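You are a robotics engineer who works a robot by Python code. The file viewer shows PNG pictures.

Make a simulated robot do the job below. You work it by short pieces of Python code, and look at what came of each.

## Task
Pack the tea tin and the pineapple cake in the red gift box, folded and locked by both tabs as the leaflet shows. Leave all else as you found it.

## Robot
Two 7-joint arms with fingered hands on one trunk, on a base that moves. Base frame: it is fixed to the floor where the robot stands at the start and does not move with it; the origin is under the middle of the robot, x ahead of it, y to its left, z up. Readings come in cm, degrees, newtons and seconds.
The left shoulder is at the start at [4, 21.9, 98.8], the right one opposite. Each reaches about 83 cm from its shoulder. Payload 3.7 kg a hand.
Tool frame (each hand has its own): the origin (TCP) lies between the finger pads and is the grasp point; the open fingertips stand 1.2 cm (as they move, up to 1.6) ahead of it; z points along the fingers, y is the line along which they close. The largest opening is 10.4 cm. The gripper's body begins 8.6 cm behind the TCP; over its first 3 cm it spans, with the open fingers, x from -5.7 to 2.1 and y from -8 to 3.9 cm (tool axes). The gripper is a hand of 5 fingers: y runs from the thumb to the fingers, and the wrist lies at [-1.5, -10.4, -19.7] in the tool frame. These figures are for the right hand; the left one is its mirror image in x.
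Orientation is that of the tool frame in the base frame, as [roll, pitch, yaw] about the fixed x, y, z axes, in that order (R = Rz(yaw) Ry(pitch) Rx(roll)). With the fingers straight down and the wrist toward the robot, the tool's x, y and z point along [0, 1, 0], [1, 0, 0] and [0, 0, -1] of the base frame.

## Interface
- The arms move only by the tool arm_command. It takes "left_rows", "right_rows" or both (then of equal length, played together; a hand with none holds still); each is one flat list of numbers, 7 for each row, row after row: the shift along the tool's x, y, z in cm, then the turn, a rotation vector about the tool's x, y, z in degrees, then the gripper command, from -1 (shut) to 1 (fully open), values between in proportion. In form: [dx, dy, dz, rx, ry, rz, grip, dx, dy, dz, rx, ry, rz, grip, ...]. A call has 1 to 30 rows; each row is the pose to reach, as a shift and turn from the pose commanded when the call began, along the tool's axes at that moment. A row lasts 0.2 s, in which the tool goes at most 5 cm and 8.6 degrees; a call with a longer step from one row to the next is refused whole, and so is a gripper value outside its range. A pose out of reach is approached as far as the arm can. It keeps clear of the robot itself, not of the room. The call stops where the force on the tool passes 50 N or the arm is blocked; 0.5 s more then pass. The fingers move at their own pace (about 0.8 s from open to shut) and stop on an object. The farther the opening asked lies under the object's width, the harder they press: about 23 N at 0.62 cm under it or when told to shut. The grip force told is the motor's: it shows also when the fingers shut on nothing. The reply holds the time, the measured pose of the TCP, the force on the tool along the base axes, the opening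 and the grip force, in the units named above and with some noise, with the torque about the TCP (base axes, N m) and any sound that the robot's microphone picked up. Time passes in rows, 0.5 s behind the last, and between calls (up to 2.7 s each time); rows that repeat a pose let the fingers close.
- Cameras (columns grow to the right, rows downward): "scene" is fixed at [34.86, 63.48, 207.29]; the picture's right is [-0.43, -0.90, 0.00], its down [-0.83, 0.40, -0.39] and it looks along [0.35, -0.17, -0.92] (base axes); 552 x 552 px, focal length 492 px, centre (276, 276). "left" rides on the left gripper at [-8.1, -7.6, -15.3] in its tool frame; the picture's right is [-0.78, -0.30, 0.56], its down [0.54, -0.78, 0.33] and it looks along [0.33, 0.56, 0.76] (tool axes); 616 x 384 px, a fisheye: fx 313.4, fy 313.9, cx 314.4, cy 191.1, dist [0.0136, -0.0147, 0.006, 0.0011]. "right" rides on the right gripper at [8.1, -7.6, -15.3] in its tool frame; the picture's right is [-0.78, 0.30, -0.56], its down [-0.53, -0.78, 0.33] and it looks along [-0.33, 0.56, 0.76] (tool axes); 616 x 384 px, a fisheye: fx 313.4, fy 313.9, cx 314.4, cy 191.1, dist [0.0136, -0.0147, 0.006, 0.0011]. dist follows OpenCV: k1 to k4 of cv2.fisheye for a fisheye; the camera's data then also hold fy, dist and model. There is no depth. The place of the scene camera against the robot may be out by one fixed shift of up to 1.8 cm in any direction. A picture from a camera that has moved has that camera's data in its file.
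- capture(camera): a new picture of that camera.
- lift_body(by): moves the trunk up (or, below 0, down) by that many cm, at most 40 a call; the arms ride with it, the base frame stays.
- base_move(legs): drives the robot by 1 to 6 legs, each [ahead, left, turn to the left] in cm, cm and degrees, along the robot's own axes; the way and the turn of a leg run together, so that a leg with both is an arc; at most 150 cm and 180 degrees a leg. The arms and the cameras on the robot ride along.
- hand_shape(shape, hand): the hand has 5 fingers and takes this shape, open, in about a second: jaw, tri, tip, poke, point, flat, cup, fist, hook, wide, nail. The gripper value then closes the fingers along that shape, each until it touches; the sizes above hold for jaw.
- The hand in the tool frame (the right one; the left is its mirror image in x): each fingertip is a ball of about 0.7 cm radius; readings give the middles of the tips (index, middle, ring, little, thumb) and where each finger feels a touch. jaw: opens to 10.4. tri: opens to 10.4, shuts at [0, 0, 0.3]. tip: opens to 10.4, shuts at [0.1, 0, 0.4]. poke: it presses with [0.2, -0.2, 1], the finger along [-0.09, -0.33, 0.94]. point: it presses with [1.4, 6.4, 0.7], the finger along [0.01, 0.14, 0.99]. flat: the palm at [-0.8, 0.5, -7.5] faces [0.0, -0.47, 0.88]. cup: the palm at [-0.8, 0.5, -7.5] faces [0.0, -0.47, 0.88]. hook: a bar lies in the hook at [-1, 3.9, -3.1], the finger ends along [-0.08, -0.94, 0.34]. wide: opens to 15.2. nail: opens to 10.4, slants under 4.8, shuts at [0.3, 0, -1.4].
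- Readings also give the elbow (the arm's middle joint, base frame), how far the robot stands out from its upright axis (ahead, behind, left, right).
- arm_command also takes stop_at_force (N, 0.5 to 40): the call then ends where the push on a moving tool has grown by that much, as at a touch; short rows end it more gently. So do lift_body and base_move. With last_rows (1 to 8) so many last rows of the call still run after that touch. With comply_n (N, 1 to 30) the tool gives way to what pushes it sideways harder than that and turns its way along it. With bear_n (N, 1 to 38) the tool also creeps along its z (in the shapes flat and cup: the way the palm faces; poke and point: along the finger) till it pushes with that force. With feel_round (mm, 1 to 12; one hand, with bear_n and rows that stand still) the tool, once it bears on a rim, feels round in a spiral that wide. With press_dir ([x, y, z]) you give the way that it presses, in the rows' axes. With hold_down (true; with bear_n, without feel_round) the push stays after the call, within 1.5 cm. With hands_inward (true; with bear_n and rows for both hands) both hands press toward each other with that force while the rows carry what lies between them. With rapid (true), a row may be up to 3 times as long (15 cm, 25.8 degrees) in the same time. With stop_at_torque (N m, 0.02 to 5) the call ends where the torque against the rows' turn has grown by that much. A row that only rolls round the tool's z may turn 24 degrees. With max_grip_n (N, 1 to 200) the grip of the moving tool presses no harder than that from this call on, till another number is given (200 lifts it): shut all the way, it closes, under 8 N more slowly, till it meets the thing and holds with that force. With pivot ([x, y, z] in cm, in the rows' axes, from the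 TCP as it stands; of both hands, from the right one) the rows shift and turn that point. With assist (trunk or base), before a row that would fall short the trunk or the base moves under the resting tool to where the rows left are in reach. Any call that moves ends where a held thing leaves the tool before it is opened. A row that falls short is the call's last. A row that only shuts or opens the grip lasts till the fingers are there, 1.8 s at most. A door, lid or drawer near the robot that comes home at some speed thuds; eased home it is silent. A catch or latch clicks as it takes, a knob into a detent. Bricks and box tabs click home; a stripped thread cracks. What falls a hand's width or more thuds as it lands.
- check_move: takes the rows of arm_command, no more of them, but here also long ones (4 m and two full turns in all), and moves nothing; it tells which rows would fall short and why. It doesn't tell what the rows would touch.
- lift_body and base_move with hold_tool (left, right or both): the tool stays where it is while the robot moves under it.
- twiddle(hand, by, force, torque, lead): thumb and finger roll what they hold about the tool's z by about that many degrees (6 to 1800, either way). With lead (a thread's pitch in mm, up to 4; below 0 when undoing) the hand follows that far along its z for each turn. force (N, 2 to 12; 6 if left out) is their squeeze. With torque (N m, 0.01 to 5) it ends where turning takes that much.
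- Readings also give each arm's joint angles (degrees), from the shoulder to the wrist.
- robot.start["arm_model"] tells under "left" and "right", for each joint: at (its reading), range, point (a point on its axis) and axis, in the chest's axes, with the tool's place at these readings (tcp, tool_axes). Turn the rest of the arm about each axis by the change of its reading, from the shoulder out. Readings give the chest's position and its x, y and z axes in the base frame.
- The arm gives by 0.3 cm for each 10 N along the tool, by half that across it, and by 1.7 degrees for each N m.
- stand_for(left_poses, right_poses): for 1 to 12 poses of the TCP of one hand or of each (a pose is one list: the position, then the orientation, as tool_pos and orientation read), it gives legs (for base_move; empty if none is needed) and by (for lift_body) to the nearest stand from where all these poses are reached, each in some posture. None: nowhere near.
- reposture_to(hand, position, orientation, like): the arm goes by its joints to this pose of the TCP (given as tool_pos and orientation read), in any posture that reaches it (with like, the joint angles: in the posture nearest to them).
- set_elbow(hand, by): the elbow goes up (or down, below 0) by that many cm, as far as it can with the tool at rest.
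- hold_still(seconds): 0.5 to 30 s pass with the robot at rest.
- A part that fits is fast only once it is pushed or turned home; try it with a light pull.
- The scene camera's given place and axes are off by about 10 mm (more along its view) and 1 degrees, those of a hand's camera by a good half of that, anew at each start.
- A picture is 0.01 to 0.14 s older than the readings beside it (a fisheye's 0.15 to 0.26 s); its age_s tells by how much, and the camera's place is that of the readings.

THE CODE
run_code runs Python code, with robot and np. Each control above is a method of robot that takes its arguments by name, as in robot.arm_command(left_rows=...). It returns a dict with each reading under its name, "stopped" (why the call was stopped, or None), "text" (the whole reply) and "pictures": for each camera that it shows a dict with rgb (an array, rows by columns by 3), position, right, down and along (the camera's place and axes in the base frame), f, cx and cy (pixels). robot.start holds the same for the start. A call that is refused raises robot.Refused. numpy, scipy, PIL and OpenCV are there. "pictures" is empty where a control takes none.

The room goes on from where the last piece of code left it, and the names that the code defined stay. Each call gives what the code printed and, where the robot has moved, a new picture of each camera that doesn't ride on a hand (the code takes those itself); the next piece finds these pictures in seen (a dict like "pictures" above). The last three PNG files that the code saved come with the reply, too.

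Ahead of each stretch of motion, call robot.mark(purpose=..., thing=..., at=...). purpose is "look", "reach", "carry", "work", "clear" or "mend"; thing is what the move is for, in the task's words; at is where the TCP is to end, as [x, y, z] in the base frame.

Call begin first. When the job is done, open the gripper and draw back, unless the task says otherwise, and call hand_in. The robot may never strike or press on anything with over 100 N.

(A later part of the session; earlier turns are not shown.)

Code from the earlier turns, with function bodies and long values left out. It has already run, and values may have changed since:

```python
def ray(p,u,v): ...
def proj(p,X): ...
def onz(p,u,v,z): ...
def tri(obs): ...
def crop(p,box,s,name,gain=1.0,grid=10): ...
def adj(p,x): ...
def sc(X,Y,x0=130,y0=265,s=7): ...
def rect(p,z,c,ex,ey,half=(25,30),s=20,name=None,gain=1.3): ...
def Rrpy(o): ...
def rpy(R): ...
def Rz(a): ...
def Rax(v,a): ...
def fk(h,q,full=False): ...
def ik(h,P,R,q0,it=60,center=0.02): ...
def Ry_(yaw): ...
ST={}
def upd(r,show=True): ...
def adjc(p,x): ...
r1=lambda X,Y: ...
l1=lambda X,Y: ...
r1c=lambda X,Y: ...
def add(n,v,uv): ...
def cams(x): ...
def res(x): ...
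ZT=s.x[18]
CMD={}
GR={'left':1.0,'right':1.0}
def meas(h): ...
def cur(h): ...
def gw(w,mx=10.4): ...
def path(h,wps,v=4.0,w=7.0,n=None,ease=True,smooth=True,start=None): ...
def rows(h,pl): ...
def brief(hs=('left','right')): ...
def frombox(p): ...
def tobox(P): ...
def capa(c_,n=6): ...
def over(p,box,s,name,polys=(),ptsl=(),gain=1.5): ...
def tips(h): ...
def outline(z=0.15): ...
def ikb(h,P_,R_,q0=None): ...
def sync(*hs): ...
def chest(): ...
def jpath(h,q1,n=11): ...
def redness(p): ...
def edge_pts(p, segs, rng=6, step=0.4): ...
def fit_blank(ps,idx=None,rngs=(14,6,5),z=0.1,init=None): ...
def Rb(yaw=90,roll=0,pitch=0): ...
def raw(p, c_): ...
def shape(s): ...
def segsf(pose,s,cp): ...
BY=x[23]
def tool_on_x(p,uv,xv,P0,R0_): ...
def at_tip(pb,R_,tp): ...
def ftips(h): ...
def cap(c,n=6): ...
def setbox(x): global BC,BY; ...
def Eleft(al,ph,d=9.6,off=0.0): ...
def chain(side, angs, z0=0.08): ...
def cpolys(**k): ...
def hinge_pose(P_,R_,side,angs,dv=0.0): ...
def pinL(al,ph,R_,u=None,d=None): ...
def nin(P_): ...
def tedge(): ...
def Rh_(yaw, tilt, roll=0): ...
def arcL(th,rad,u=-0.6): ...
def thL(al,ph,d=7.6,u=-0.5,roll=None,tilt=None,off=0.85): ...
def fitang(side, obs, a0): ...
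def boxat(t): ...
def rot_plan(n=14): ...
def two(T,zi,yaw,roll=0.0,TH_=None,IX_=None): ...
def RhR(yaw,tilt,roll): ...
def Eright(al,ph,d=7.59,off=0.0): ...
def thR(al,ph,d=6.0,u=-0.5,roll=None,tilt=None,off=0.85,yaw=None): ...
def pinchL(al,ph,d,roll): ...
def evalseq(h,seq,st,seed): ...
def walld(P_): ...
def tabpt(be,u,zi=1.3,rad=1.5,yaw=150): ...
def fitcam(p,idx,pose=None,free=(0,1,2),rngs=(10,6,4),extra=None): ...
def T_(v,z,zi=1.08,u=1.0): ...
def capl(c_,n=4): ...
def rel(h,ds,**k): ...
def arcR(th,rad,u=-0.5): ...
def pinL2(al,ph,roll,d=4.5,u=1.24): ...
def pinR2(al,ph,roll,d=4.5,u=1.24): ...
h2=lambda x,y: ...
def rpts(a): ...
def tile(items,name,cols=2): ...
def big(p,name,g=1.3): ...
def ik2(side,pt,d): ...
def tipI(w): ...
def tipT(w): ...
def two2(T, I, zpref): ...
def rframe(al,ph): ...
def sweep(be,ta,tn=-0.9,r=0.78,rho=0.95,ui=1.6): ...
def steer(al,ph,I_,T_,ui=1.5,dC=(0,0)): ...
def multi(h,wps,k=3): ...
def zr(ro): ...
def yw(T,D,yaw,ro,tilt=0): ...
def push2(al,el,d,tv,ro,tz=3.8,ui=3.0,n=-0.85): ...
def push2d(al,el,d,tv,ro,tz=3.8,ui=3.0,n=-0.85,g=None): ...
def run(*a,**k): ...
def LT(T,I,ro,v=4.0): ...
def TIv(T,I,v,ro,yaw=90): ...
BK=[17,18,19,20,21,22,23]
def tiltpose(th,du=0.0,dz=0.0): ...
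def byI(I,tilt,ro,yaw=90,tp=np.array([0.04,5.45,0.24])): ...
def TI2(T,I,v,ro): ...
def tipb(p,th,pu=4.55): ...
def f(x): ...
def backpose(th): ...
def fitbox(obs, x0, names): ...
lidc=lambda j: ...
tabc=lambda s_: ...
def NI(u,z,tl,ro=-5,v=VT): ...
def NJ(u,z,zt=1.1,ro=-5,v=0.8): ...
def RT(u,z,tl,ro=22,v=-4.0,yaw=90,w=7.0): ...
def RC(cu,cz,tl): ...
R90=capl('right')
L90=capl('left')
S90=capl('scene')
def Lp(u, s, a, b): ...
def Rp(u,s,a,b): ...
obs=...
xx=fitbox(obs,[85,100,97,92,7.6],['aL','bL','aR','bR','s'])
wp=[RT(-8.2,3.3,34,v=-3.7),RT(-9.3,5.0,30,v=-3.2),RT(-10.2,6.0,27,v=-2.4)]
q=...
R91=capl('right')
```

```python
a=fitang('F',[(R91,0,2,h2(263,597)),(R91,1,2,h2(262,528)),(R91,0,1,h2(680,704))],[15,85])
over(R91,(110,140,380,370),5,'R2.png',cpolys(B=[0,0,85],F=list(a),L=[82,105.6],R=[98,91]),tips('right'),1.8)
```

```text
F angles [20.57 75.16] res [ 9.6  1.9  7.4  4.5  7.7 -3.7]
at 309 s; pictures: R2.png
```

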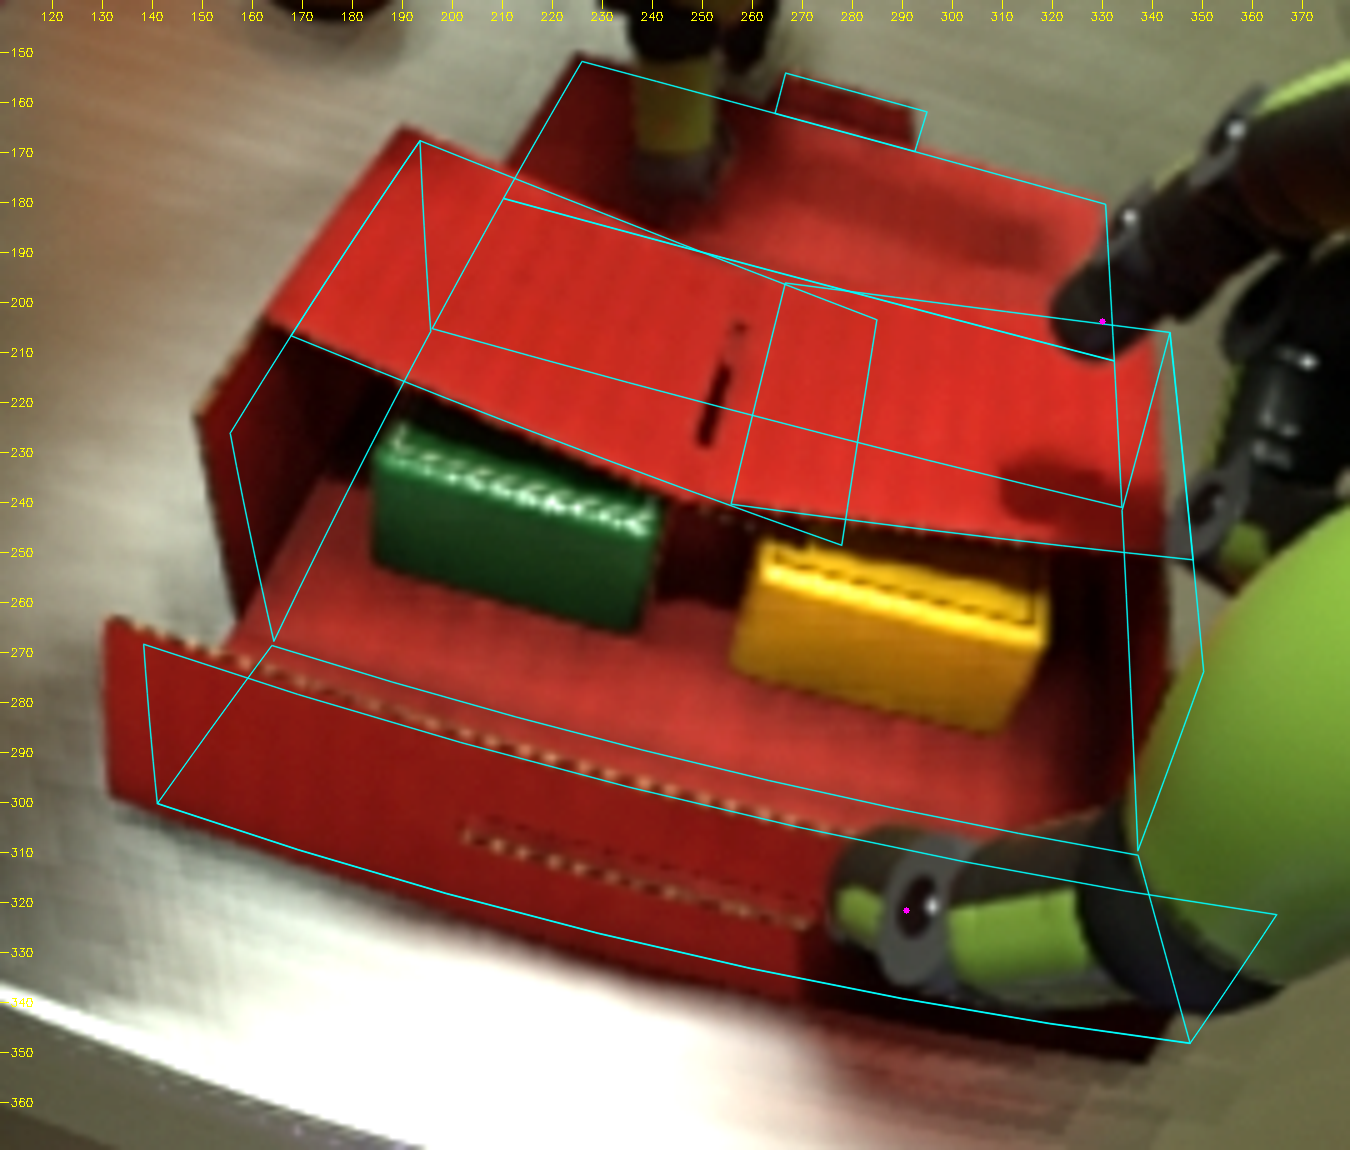

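```python
def Fp(v,s,a,b):
    p=np.array([-4.55-5.0*np.cos(np.radians(a)),v,0.08+5.0*np.sin(np.radians(a))])
    return p+s*np.array([-np.cos(np.radians(a+b)),0,np.sin(np.radians(a+b))])
def Bp(v,s,a,b,t=0,c=88):
    p=np.array([4.55+5.28*np.cos(np.radians(a)),v,0.08+5.28*np.sin(np.radians(a))])
    return p+s*np.array([np.cos(np.radians(a+b)),0,np.sin(np.radians(a+b))])+t*np.array([np.cos(np.radians(a+b+c)),0,np.sin(np.radians(a+b+c))])
obs=[(R91,lambda d:Lp(-4.45,0,d['aL'],105.6),(148.5,222.5)),(R91,lambda d:[-4.45,7.56,0.1],(157,263)),(R91,lambda d:Lp(-1.97,0,d['aL'],105.6),(162.5,203)),
(R91,lambda d:Lp(4.45,0,d['aL'],105.6),(190,164.5)),(R91,lambda d:Rp(-1.97,0,98,91),(342,249.5)),(R91,lambda d:[17.18,7.56,0.2],(225,150.5)),(R91,lambda d:[17.18,-7.56,0.2],(329,180)),
(R91,lambda d:Fp(7.56,0,d['a'],d['b']),(131.5,298.5)),(R91,lambda d:Fp(7.56,3.18,d['a'],d['b']),(130.5,263)),(R91,lambda d:Fp(-7.56,0,d['a'],d['b']),(339,352)),(R91,lambda d:Fp(2.45,1.42,d['a'],d['b']),(202,306.5)),(R91,lambda d:Fp(-2.45,1.42,d['a'],d['b']),(272,325))]
xx=fitbox(obs,[82,20,80],['aL','a','b'])
L91=capl('left'); x=fit_blank([L91,R91],BK,z=0.2,rngs=(10,5,5))
```

```text
box [ 69.03  63.34 -20.01] {'aL': np.float64(82.1), 'a': np.float64(17.6), 'b': np.float64(83.9)} res [ 0.5 -0.2  1.   1.  -0.5  0.4 -0.3  1.  -0.6  1.4 -0.2 -0.4  0.4 -0.3  1.1 -0.4  0.8  0.5 -2.  -1.1 -0.9 -0.   0.2 -0. ]
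fit [ 68.54  63.09 -20.59] n [52, 28] med 0.34
at 309 s; pictures: none, as the robot has not moved
```

```python
setbox([68.7,63.2,-20.3])
def RI(u,z,tl=28,ro=20,v=-1.0,yaw=90): R_=Rh_(yaw,tl,ro); return (at_tip([u,v,z],R_,tipI(0)),R_,-1.0)
wa=[RI(-10.3,7.0,27,21,-1.8),RI(-11.3,4.5),RI(-11.0,2.0)]
wb=[RI(-10.3,1.95),RI(-9.65,2.6),RI(-8.9,3.4),RI(-7.2,4.1),RI(-6.3,4.1)]
q=ST['right_joint angles']
for w in wa+wb:
    o=ikb('right',w[0],w[1],q); q=o[0]; print(o,tobox(w[0]+w[1]@tipT(0)))
pa=path('right',wa,n=9)
pa=[(p,R_,-1.0) for p,R_,g in pa]
run(right=pa,check=True)
robot.mark(purpose='reach',thing='front wall of the red gift box',at=[float(x) for x in wa[-1][0]])
r=run(right=pa,max_grip_n=8)
ftips('right'); R92=capl('right'); big(R92,'R.png',1.6)
```

```text
(array([ 123.,   -6., -107.,  116., -133.,   80.,  -38.]), np.float64(0.0), 17, array([ 33.,  41., 114.])) [-11.59  -1.64   6.52]
(array([ 122.,  -10., -109.,  116., -135.,   83.,  -34.]), np.float64(0.0), 13, array([ 34.,  43., 113.])) [-12.58  -0.84   4.  ]
(array([ 118.,  -12., -112.,  116., -138.,   84.,  -32.]), np.float64(0.0), 11, array([ 35.,  43., 112.])) [-12.28  -0.84   1.5 ]
(array([ 118.,  -11., -112.,  115., -139.,   83.,  -33.]), np.float64(0.0), 12, array([ 35.,  43., 111.])) [-11.58  -0.84   1.45]
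(array([ 118.,  -10., -111.,  114., -139.,   82.,  -35.]), np.float64(0.0), 13, array([ 35.,  42., 111.])) [-10.93  -0.84   2.1 ]
(array([ 118.,   -9., -111.,  113., -138.,   81.,  -37.]), np.float64(0.0), 14, array([ 35.,  42., 112.])) [-10.18  -0.84   2.9 ]
(array([ 117.,   -8., -110.,  110., -139.,   79.,  -40.]), np.float64(0.0), 15, array([ 35.,  41., 111.])) [-8.48 -0.84  3.6 ]
(array([ 117.,   -7., -110.,  109., -139.,   78.,  -41.]), np.float64(0.0), 16, array([ 35.,  41., 111.])) [-7.58 -0.84  3.6 ]
CHECK 9 every row is in reach
right fingertips at the last pose, as now bent (base frame): [[60.8, 64.5, 85.5], [54.2, 65.2, 87.4], [52.9, 63.9, 87.4], [52.1, 62.8, 87.5], [54.2, 68.4, 81.8]]
t 311.5 stopped None {}
right pos [57.23 66.44 84.13] box [-11.88  -0.94   2.23] rpy [152.3, -20.2, 69.5] F [-0.6, -0.6, -0.1] w 0.63 gf 0.1 q [  95.   -5.  -98.  116. -153.   99.  -53.] el [ 37.  38. 101.]
right index [-10.9   -0.88   2.15] thumb [-13.16  -0.57   1.27] tool [0.03, 0.83, 0.54] [0.01, -1.61, 0.32]
at 312 s; pictures: scene, R.png
```

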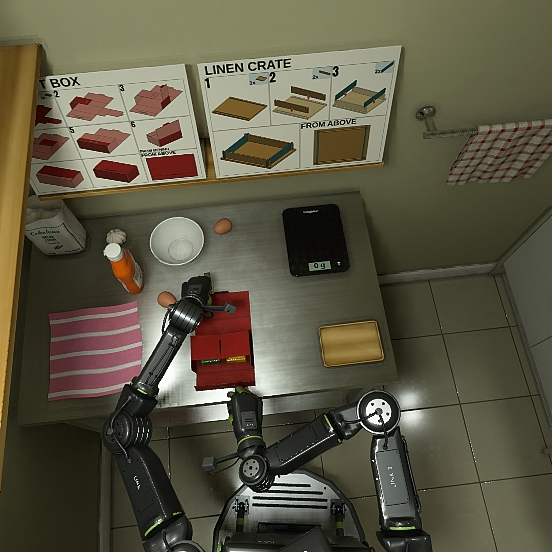

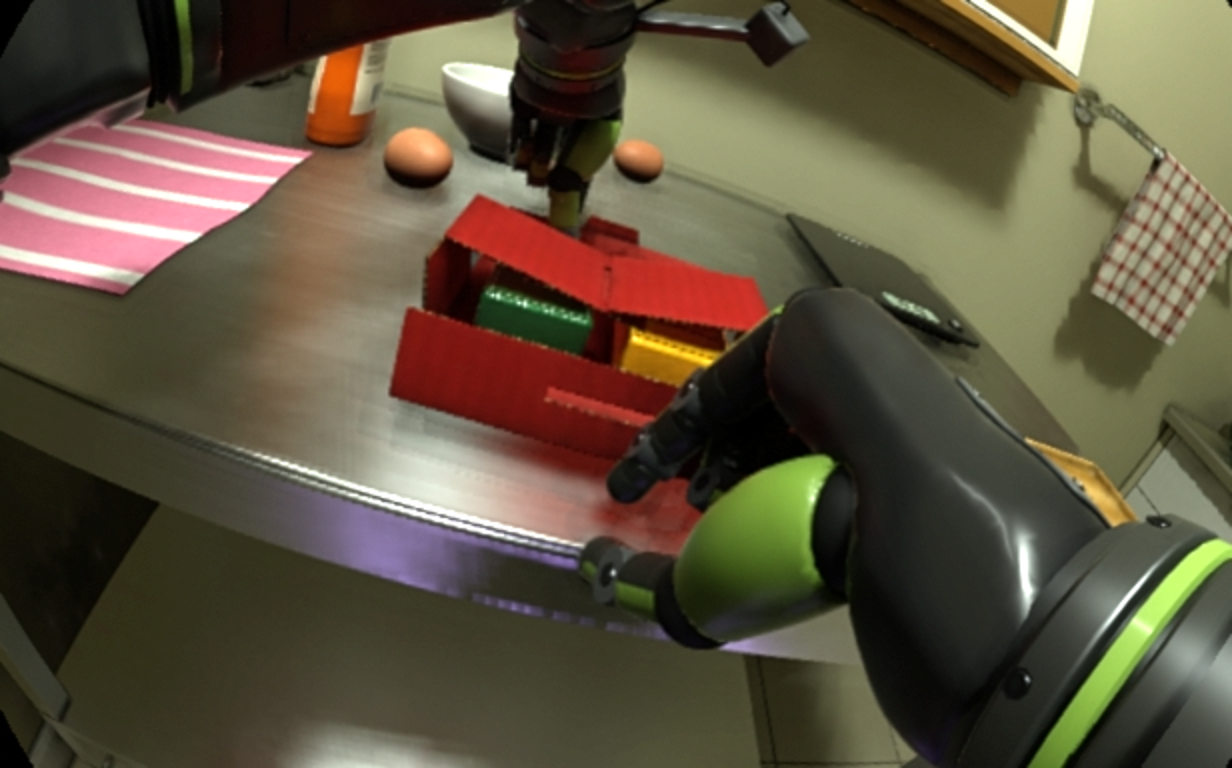

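```python
wb=[RI(-10.3,1.85),RI(-9.7,2.5),RI(-8.9,3.35),RI(-7.2,4.05),RI(-6.0,4.05)]
robot.mark(purpose='work',thing='front wall of the red gift box',at=[float(x) for x in wb[-1][0]])
r=run(right=path('right',wb,n=12,ease=False),stop_at_force=3.5)
ftips('right'); R93=capl('right'); L93=capl('left')
x=fit_blank([L93],BK,z=0.2,rngs=(10,5,5))
over(R93,(110,60,420,330),4,'R2.png',cpolys(B=[0,0,85],F=[85,84],L=[82,105.6],R=[98,91]),tips('right'),1.8)
```

```text
t 313.7 stopped stopped in row 8 (right hand): the force on the tool changed by as much as was asked; the commanded pose now lies on the row's line, as far along as the tool got {'stopped in row 8 (right hand)': "the force on the tool changed by as much as was asked; the commanded pose now lies on the row's line, as far along as the tool got"}
right pos [59.36 65.65 85.43] box [-9.61 -0.94  3.53] rpy [152.2, -20.2, 69.5] F [-2.7, 0.1, 2.2] w 0.0 gf 8.4 q [  94.   -3.  -94.  113. -153.   96.  -58.] el [ 37.  38. 100.]
right index [-9.21 -0.7   3.41] thumb [-9.98 -0.9   2.83] tool [0.19, 0.26, 0.36] [-0.2, -0.64, 0.42]
fit [ 68.65  63.1  -20.35] n [53] med 0.08
at 318 s; pictures: scene, R2.png
```

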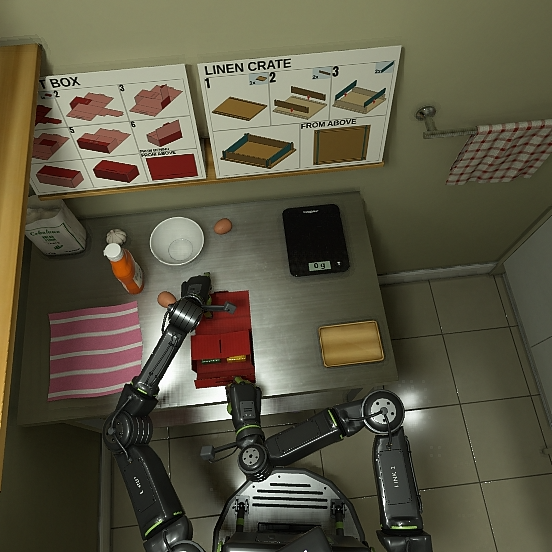

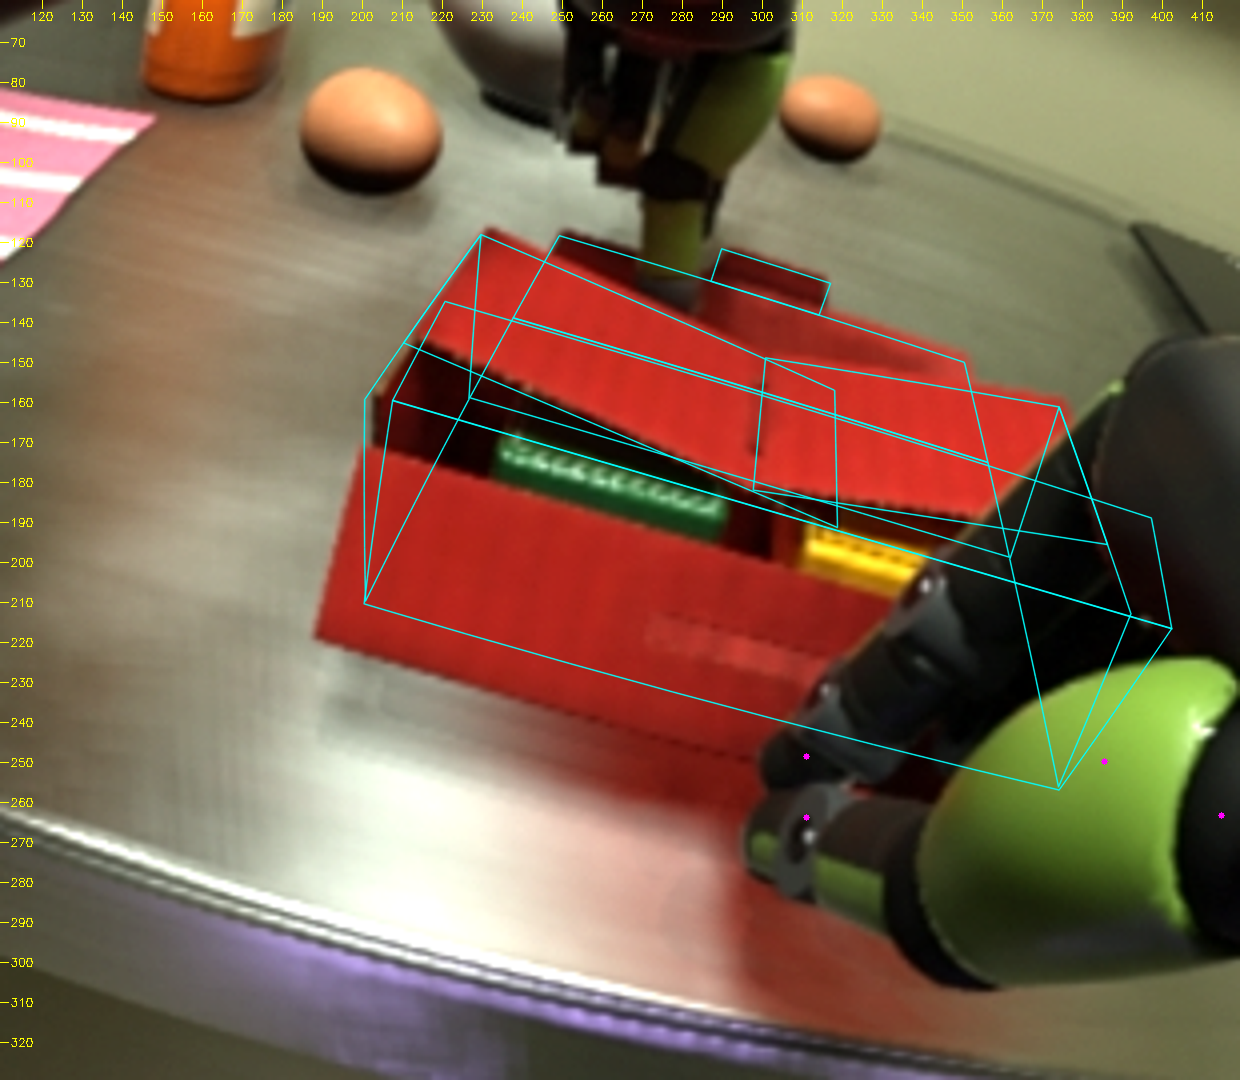

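```python
print(fitang('F',[(R93,0,2,(188,219)),(R93,1,2,(199.5,171.5))],[38,85]))
print(tobox(cur('right')[0]+cur('right')[1]@tipI(0)))
wb=[RI(-8.5,4.05,29),RI(-7.8,4.6,30),RI(-6.65,5.0,32),RI(-5.7,4.75,34)]
robot.mark(purpose='work',thing='front wall of the red gift box',at=[float(x) for x in wb[-1][0]])
r=run(right=path('right',wb,n=9,ease=False),stop_at_force=3.5)
ftips('right'); R94=capl('right'); L94=capl('left')
x=fit_blank([L94],BK,z=0.2,rngs=(10,5,5)); print(Rz(-BY)@np.array(ST['right_ft_force']))
over(R94,(110,60,420,330),4,'R2.png',cpolys(B=[0,0,85],F=[85,84],L=[82,105.6],R=[98,91]),tips('right'),1.8)
```

```text
F angles [31.14 98.02] res [-2.1 -0.4  0.1 -0.1]
[31.14 98.02]
[-8.81 -0.91  3.49]
t 320.8 stopped stopped in row 8 (right hand): the force on the tool changed by as much as was asked; the commanded pose now lies on the row's line, as far along as the tool got {'stopped in row 8 (right hand)': "the force on the tool changed by as much as was asked; the commanded pose now lies on the row's line, as far along as the tool got"}
right pos [61.15 64.92 87.01] box [-7.68 -1.01  5.11] rpy [147.9, -19.9, 69.7] F [-1.4, 0.3, 1.0] w 0.0 gf 8.2 q [  96.   -4.  -95.  111. -156.   96.  -59.] el [ 37.  38. 101.]
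right index [-7.35 -0.68  4.98] thumb [-8.24 -0.8   4.36] tool [0.26, 0.15, 0.37] [-0.06, -0.89, 0.36]
fit [ 68.8   63.05 -20.37] n [54] med 0.1
[-1.42 -0.2   1.  ]
at 321 s; pictures: scene, R2.png
```

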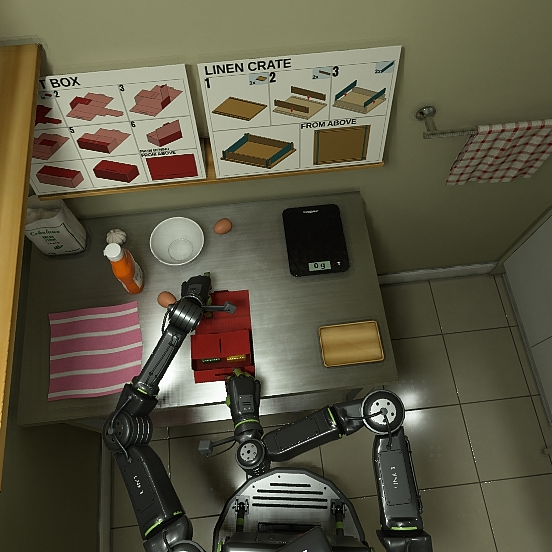

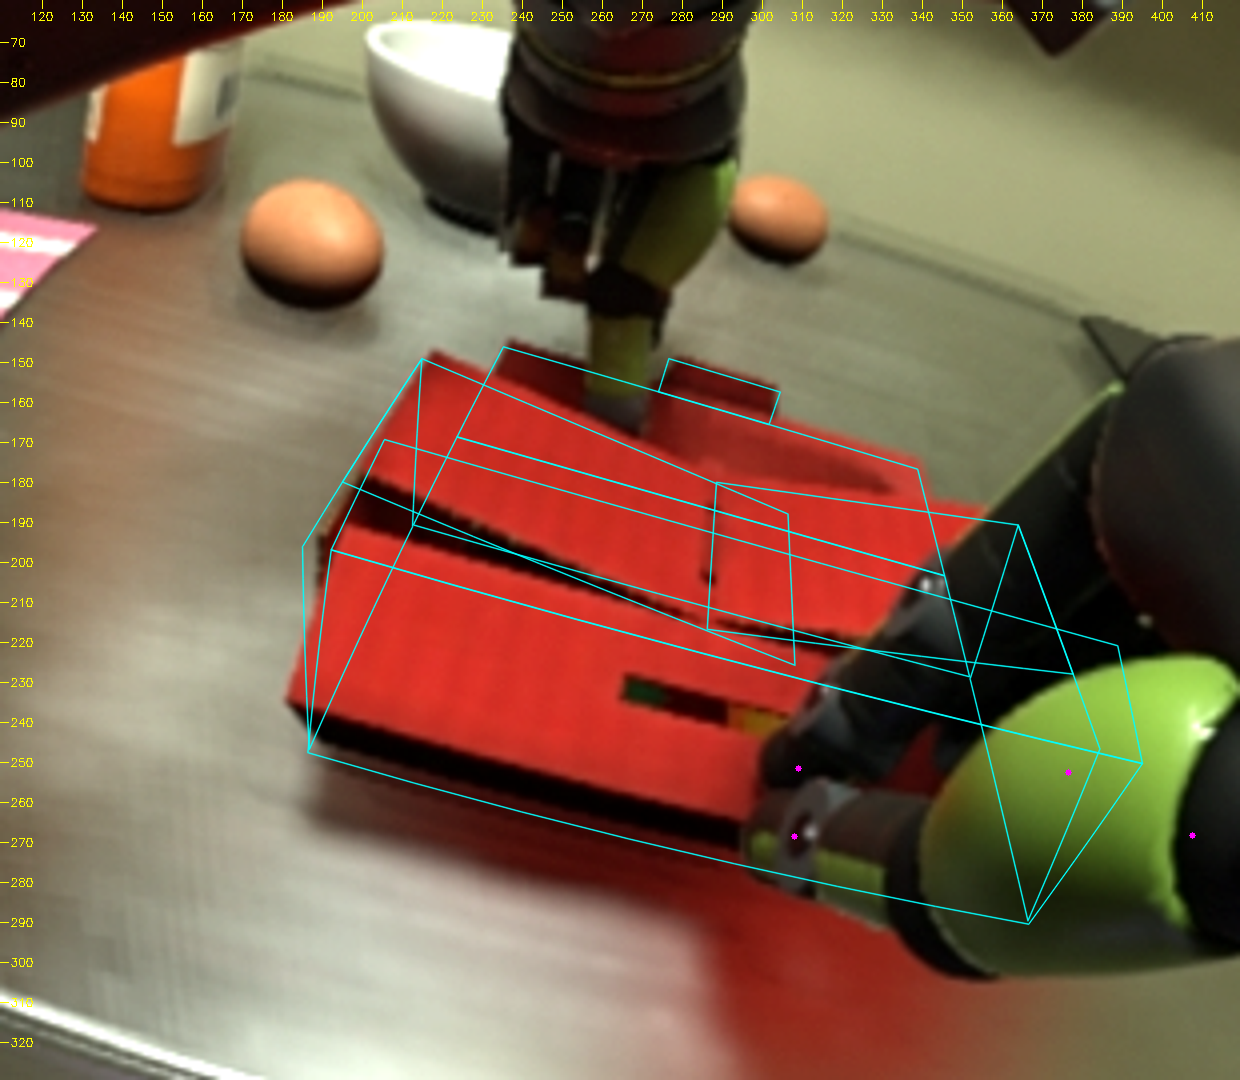

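```python
obs=[(R94,lambda d:Lp(-1.97,0,82,105.6),(198.5,178)),(R94,lambda d:Lp(4.45,0,82,105.6),(217,147)),(R94,lambda d:[17.18,7.56,0.2],(236,144.5)),(R94,lambda d:[17.18,-7.56,0.2],(339,174.5)),(R94,lambda d:[-4.55,7.56,0.1],(188,245)),
(R94,lambda d:Fp(7.56,0,d['a'],d['b']),(181.5,234.5)),(R94,lambda d:Fp(7.56,3.18,d['a'],d['b']),(196,190)),(R94,lambda d:Fp(2.45,1.42,d['a'],d['b']),(265,234)),(R94,lambda d:Fp(2.45,2.04,d['a'],d['b']),(266,227.5))]
xx=fitbox(obs,[55,90],['a','b']); print(Fp(0,0,*xx[3:]),Fp(0,3.18,*xx[3:]))
crop(R94,(240,170,400,310),8,'C.png',2.5)
S94=capl('scene'); crop(S94,(180,320,290,420),9,'S.png',1.5)
```

```text
box [ 69.05  62.92 -19.89] {'a': np.float64(48.1), 'b': np.float64(97.2)} res [-0.3  0.3 -0.2  1.   0.  -0.1 -0.2  0.   1.7  0.   0.   0.1  0.1  0.1 -1.1  0.9 -0.2 -1.4]
[-7.89  0.    3.8 ] [-5.27  0.    5.61]
at 321 s; pictures: C.png, S.png
```

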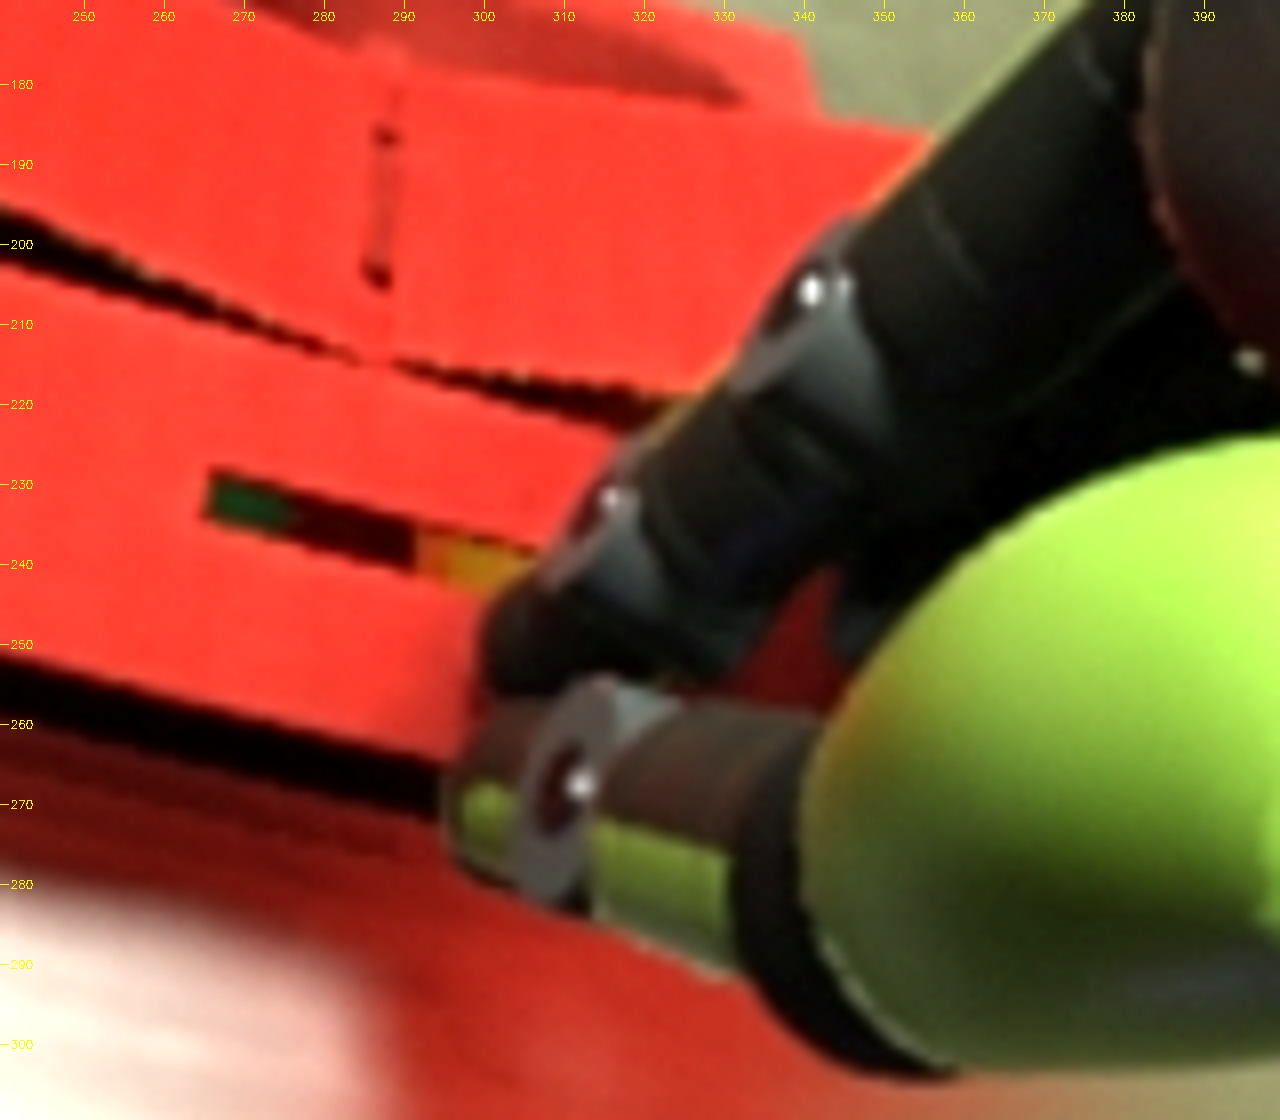

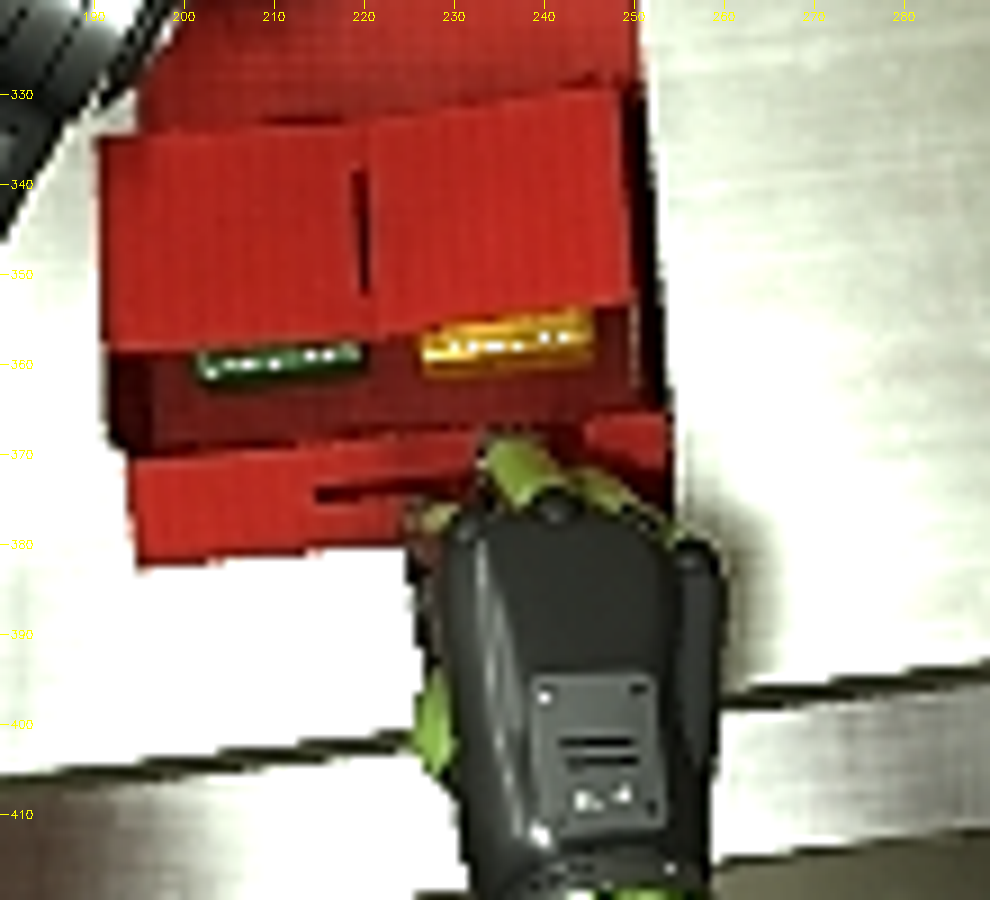

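```python
setbox([68.85,63.0,-20.2])
w=RI(-10.6,4.6,28)
robot.mark(purpose='mend',thing='front wall of the red gift box',at=[float(x) for x in w[0]])
r=run(right=path('right',[RI(-8.8,5.2,31),w],n=4))
r=robot.hand_shape(shape='poke',hand='right'); upd(r,False); print(r['text'])
print([tobox(t) for t in tips('right')])
R95=capl('right'); big(R95,'R.png',1.7)
```

```text
t 322.1 stopped None {}
right pos [57.87 66.07 86.47] box [-11.36  -0.91   4.57] rpy [151.1, -20.2, 69.9] F [0.3, -0.4, 1.0] w 0.0 gf 7.5 q [  96.   -4.  -94.  116. -152.   99.  -57.] el [ 37.  38. 100.]
clock: 324.0
left_tool_pos: [84.93, 60.34, 81.83]
left_orientation: [178.3, 5.1, 67.2]
left_ft_force: [-0.2, -0.2, 0.1]
left_ft_torque: [0.03, 0.05, 0.0]
left_width: 4.55
left_gripper_force: 0.1
left_shape: nail
left_fingertips: [[-0.15, 2.79, -1.42], [0.84, -0.34, -4.65], [2.5, -0.67, -5.5], [3.7, -0.79, -6.1], [-0.45, -3.56, -1.35]]
left_touch: [-, -, -, -, [-0.2, -3.11, -0.34]]
left_joint angles: [77.3, 35.4, -59.2, 71.0, 53.4, -73.5, 36.5]
left_elbow: [59.18, 90.52, 92.8]
right_tool_pos: [57.85, 66.05, 86.45]
right_orientation: [151.1, -20.2, 69.9]
right_ft_force: [0.0, -0.7, 0.7]
right_ft_torque: [-0.01, 0.03, 0.03]
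right_width: 0.0
right_gripper_force: 0.0
right_shape: poke
right_fingertips: [[0.17, 0.74, 0.49], [-0.9, -0.34, -4.44], [-2.54, -0.68, -5.01], [-3.93, -0.81, -5.42], [1.02, 0.03, -3.84]]
right_touch: [[-0.38, 0.89, 1.19], -, -, -, -]
right_joint angles: [95.8, -3.9, -93.8, 116.0, -152.6, 99.4, -57.2]
right_elbow: [37.05, 37.8, 100.4]
trunk travel left (down, up): [-21.3, 25.9]
robot x, y, heading: [14.2, 70.66, -27.8]
stands out: [73.8, 43.1, 46.7, 27.5]
chest position: [14.24, 70.28, 97.55]
chest axes: [[0.8831, -0.4692, -0.0018], [0.4692, 0.8831, -0.0016], [0.0024, 0.0005, 1.0]]
[array([-10.49,  -0.75,   4.54]), array([-13.82,  -3.07,   7.73]), array([-14.39,  -4.73,   7.48]), array([-14.7 ,  -6.13,   7.28]), array([-13.21,  -1.15,   8.07])]
at 324 s; pictures: scene, R.png
```

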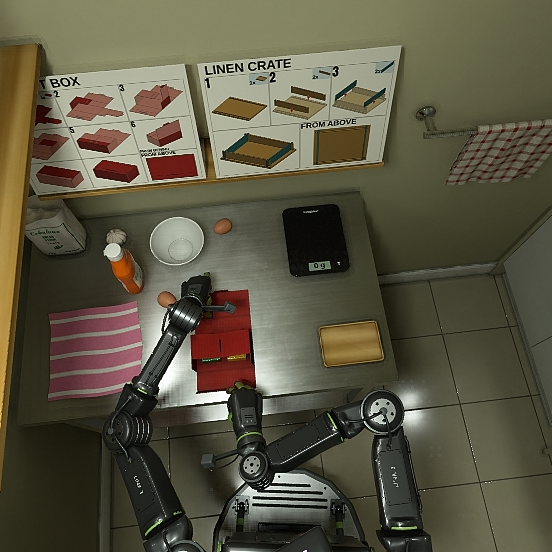

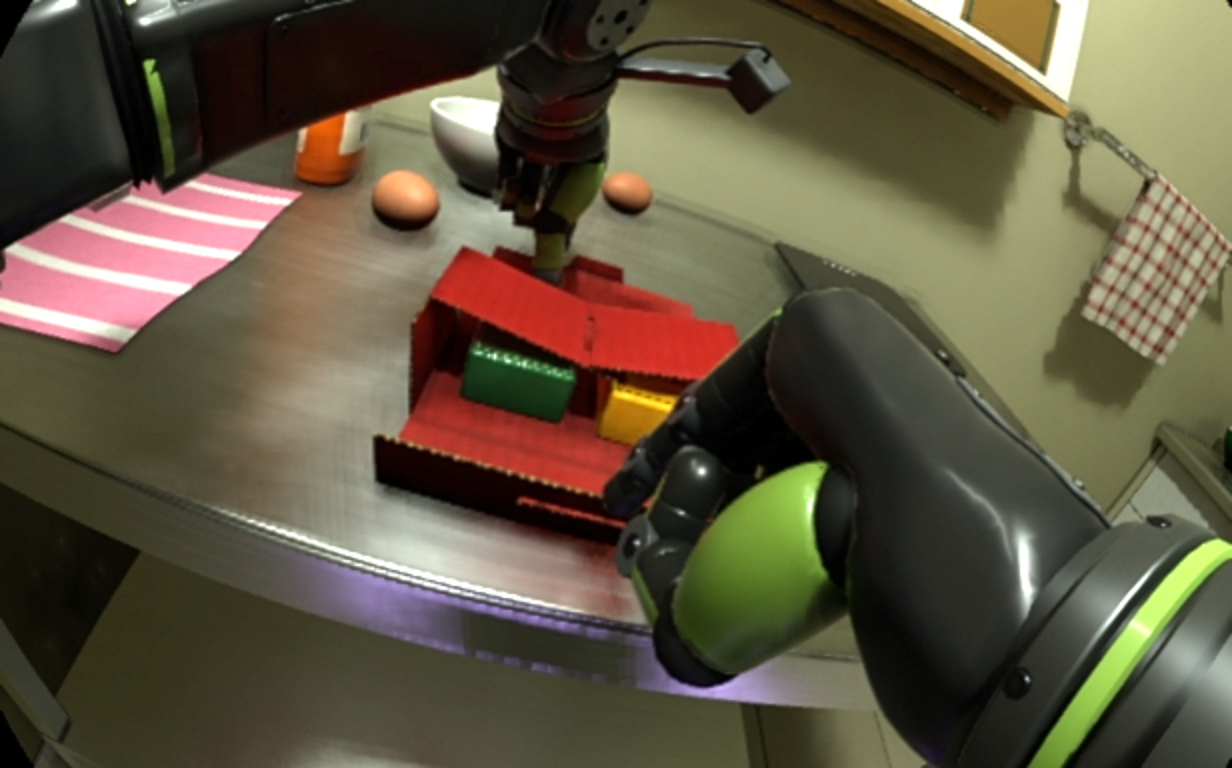

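```python
obs=[(R95,lambda d:Lp(-1.97,0,82,105.6),h2(430,297)),(R95,lambda d:Lp(4.45,0,82,105.6),h2(464,247)),(R95,lambda d:Lp(-4.45,0,82,105.6),h2(413,319)),(R95,lambda d:[17.18,7.56,0.2],h2(498,249)),(R95,lambda d:[17.18,-7.56,0.2],h2(691,305)),(R95,lambda d:[-4.55,7.56,0.1],h2(411,416)),(R95,lambda d:Rp(4.45,0,98,91),h2(733,324)),
(R95,lambda d:Fp(7.56,0,d['a'],d['b']),h2(378,481)),(R95,lambda d:Fp(7.56,3.18,d['a'],d['b']),h2(374,435)),(R95,lambda d:Fp(2.45,1.42,d['a'],d['b']),h2(519,504))]
xx=fitbox(obs,[10,70],['a','b']); print(Fp(0,0,*xx[3:]),Fp(0,3.18,*xx[3:]))
ftips('right'); ftips('left')
crop(R95,(170,170,390,300),6,'C.png',3.0)
L95=capl('left'); x=fit_blank([L95],BK,z=0.2,rngs=(10,5,5))
S95=capl('scene'); crop(S95,(180,320,290,420),9,'S.png',1.5)
```

```text
box [ 69.29  62.82 -20.05] {'a': np.float64(6.1), 'b': np.float64(64.3)} res [ 0.1 -0.2 -0.3  0.2  0.4  1.4  0.1 -1.3 -0.3  0.5  0.4 -0.2 -0.5  1.3  0.  -0.1  1.   0.7 -1.6 -1. ]
[-9.52  0.    0.61] [-10.59   0.     3.61]
right index [-10.49  -0.75   4.54] thumb [-13.21  -1.15   8.07] tool [0.17, 0.74, 0.49] [1.02, 0.03, -3.84]
  touch [array([-10.02,  -1.08,   3.85]), None, None, None, None]
left index [18.75  2.92  1.44] thumb [12.4   2.88  1.21] tool [-0.15, 2.79, -1.42] [-0.45, -3.56, -1.35]
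  touch [None, None, None, None, array([12.89,  3.02,  0.2 ])]
fit [ 68.86  63.   -20.16] n [54] med 0.11
at 324 s; pictures: C.png, S.png
```

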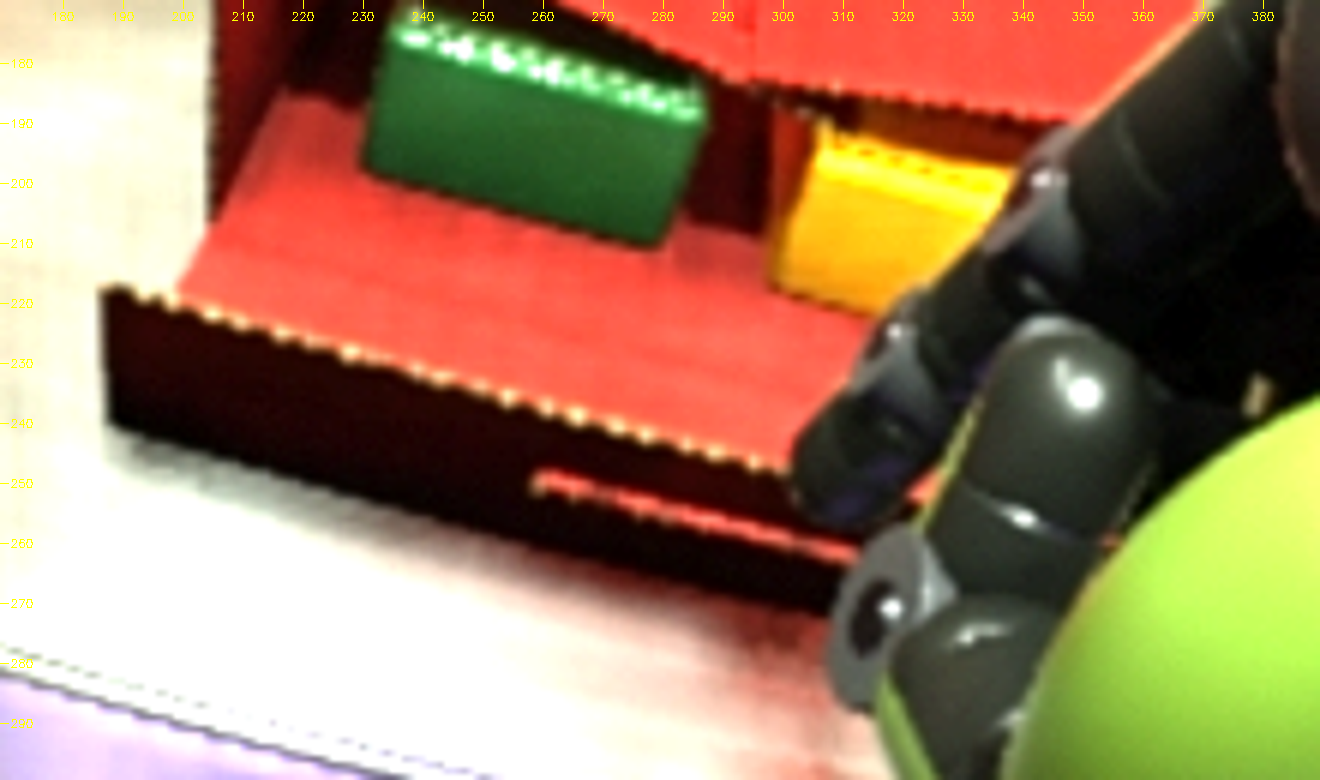

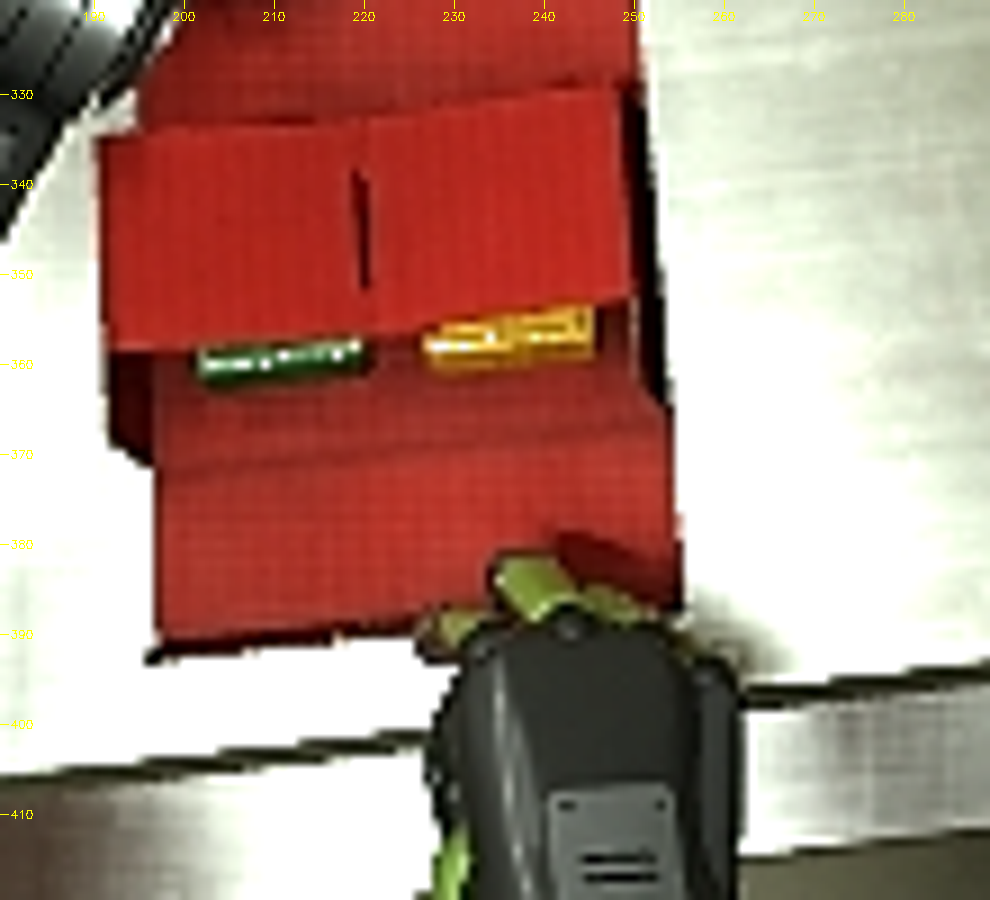

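```python
CMD['left']=None; GR['right']=-1.0
IXP=np.array([0.17,0.74,0.49])
def RP(u,z,tl=32,ro=18,v=-0.8,yaw=98): R_=Rh_(yaw,tl,ro); return (at_tip([u,v,z],R_,IXP),R_,-1.0)
for yaw in (90,98,106):
    for ro in (12,20,28): print(yaw,ro,ikb('right',*RP(-11,1.2,33,ro,yaw=yaw)[:2])[:3])
```

```text
90 12 (array([ 119.,  -17., -114.,  113., -138.,   90.,  -36.]), np.float64(0.0), 6)
90 20 (array([ 118.,  -15., -115.,  116., -142.,   89.,  -27.]), np.float64(0.0), 8)
90 28 (array([ 117.,  -14., -117.,  118., -146.,   88.,  -18.]), np.float64(0.0), 9)
98 12 (array([ 117.,  -13., -116.,  118., -147.,   86.,  -38.]), np.float64(0.0), 10)
98 20 (array([ 117.,  -12., -118.,  119., -152.,   86.,  -28.]), np.float64(0.0), 11)
98 28 (array([ 116.,  -11., -121.,  121., -157.,   86.,  -18.]), np.float64(0.0), 7)
106 12 (array([ 115.,   -7., -117.,  121., -158.,   81.,  -42.]), np.float64(0.0), 6)
106 20 (array([ 114.,   -7., -120.,  122., -163.,   82.,  -31.]), np.float64(0.0), 1)
106 28 (array([ 120.,  -12., -128.,  123., -164.,   82.,  -12.]), np.float64(1.36), 0)
at 324 s; pictures: none, as the robot has not moved
```

```python
def RP(u,z,tl=33,ro=15,v=-0.8,yaw=88): R_=Rh_(yaw,tl,ro); return (at_tip([u,v,z],R_,IXP),R_,-1.0)
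wa=[RP(-10.0,5.9,29,19),RP(-11.3,6.0,31,17),RP(-12.3,4.0),RP(-11.6,1.5)]
PL,RL=cur('left')
pa=path('right',wa,n=10)
run(right=pa,check=True)
robot.mark(purpose='mend',thing='front wall of the red gift box',at=[float(x) for x in wa[-1][0]])
r=run(left=path('left',[(PL+[0,0,-0.4],RL)],n=3),right=pa)
ftips('right'); ftips('left'); R96=capl('right'); crop(R96,(150,90,410,320),5,'C.png',2.2)
```

```text
CHECK 10 every row is in reach
right fingertips at the last pose, as now bent (base frame): [[57.5, 66.4, 83.2], [53.5, 65.8, 86.6], [52.3, 64.5, 86.7], [51.4, 63.5, 86.8], [54.5, 67.1, 86.6]]
t 326.9 stopped None {}
left pos [84.86 60.35 81.7 ] box [15.94  3.04 -0.2 ] rpy [178.2, 5.3, 67.1] F [-0.2, 0.5, 5.5] w 4.51 gf 0.0 q [ 77.  35. -59.  71.  53. -73.  36.] el [59. 90. 93.]
    left_touch [None, None, None, None, [-0.16, -2.97, -0.48]]
right pos [56.96 66.3  83.29] box [-12.3   -1.01   1.39] rpy [147.3, -14.9, 67.7] F [0.8, 0.2, -0.6] w 0.0 gf 0.1 q [  93.  -10. -100.  114. -157.  107.  -56.] el [38. 41. 99.]
right index [-12.11  -0.66   1.26] thumb [-14.82  -1.15   4.73] tool [0.31, 0.03, 0.28] [0.63, -0.34, -4.12]
left index [18.68  2.9   1.32] thumb [12.37  2.8   1.09] tool [-0.15, 2.79, -1.42] [-0.53, -3.51, -1.36]
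  touch [None, None, None, None, array([12.95,  3.06,  0.2 ])]
at 327 s; pictures: scene, C.png
```

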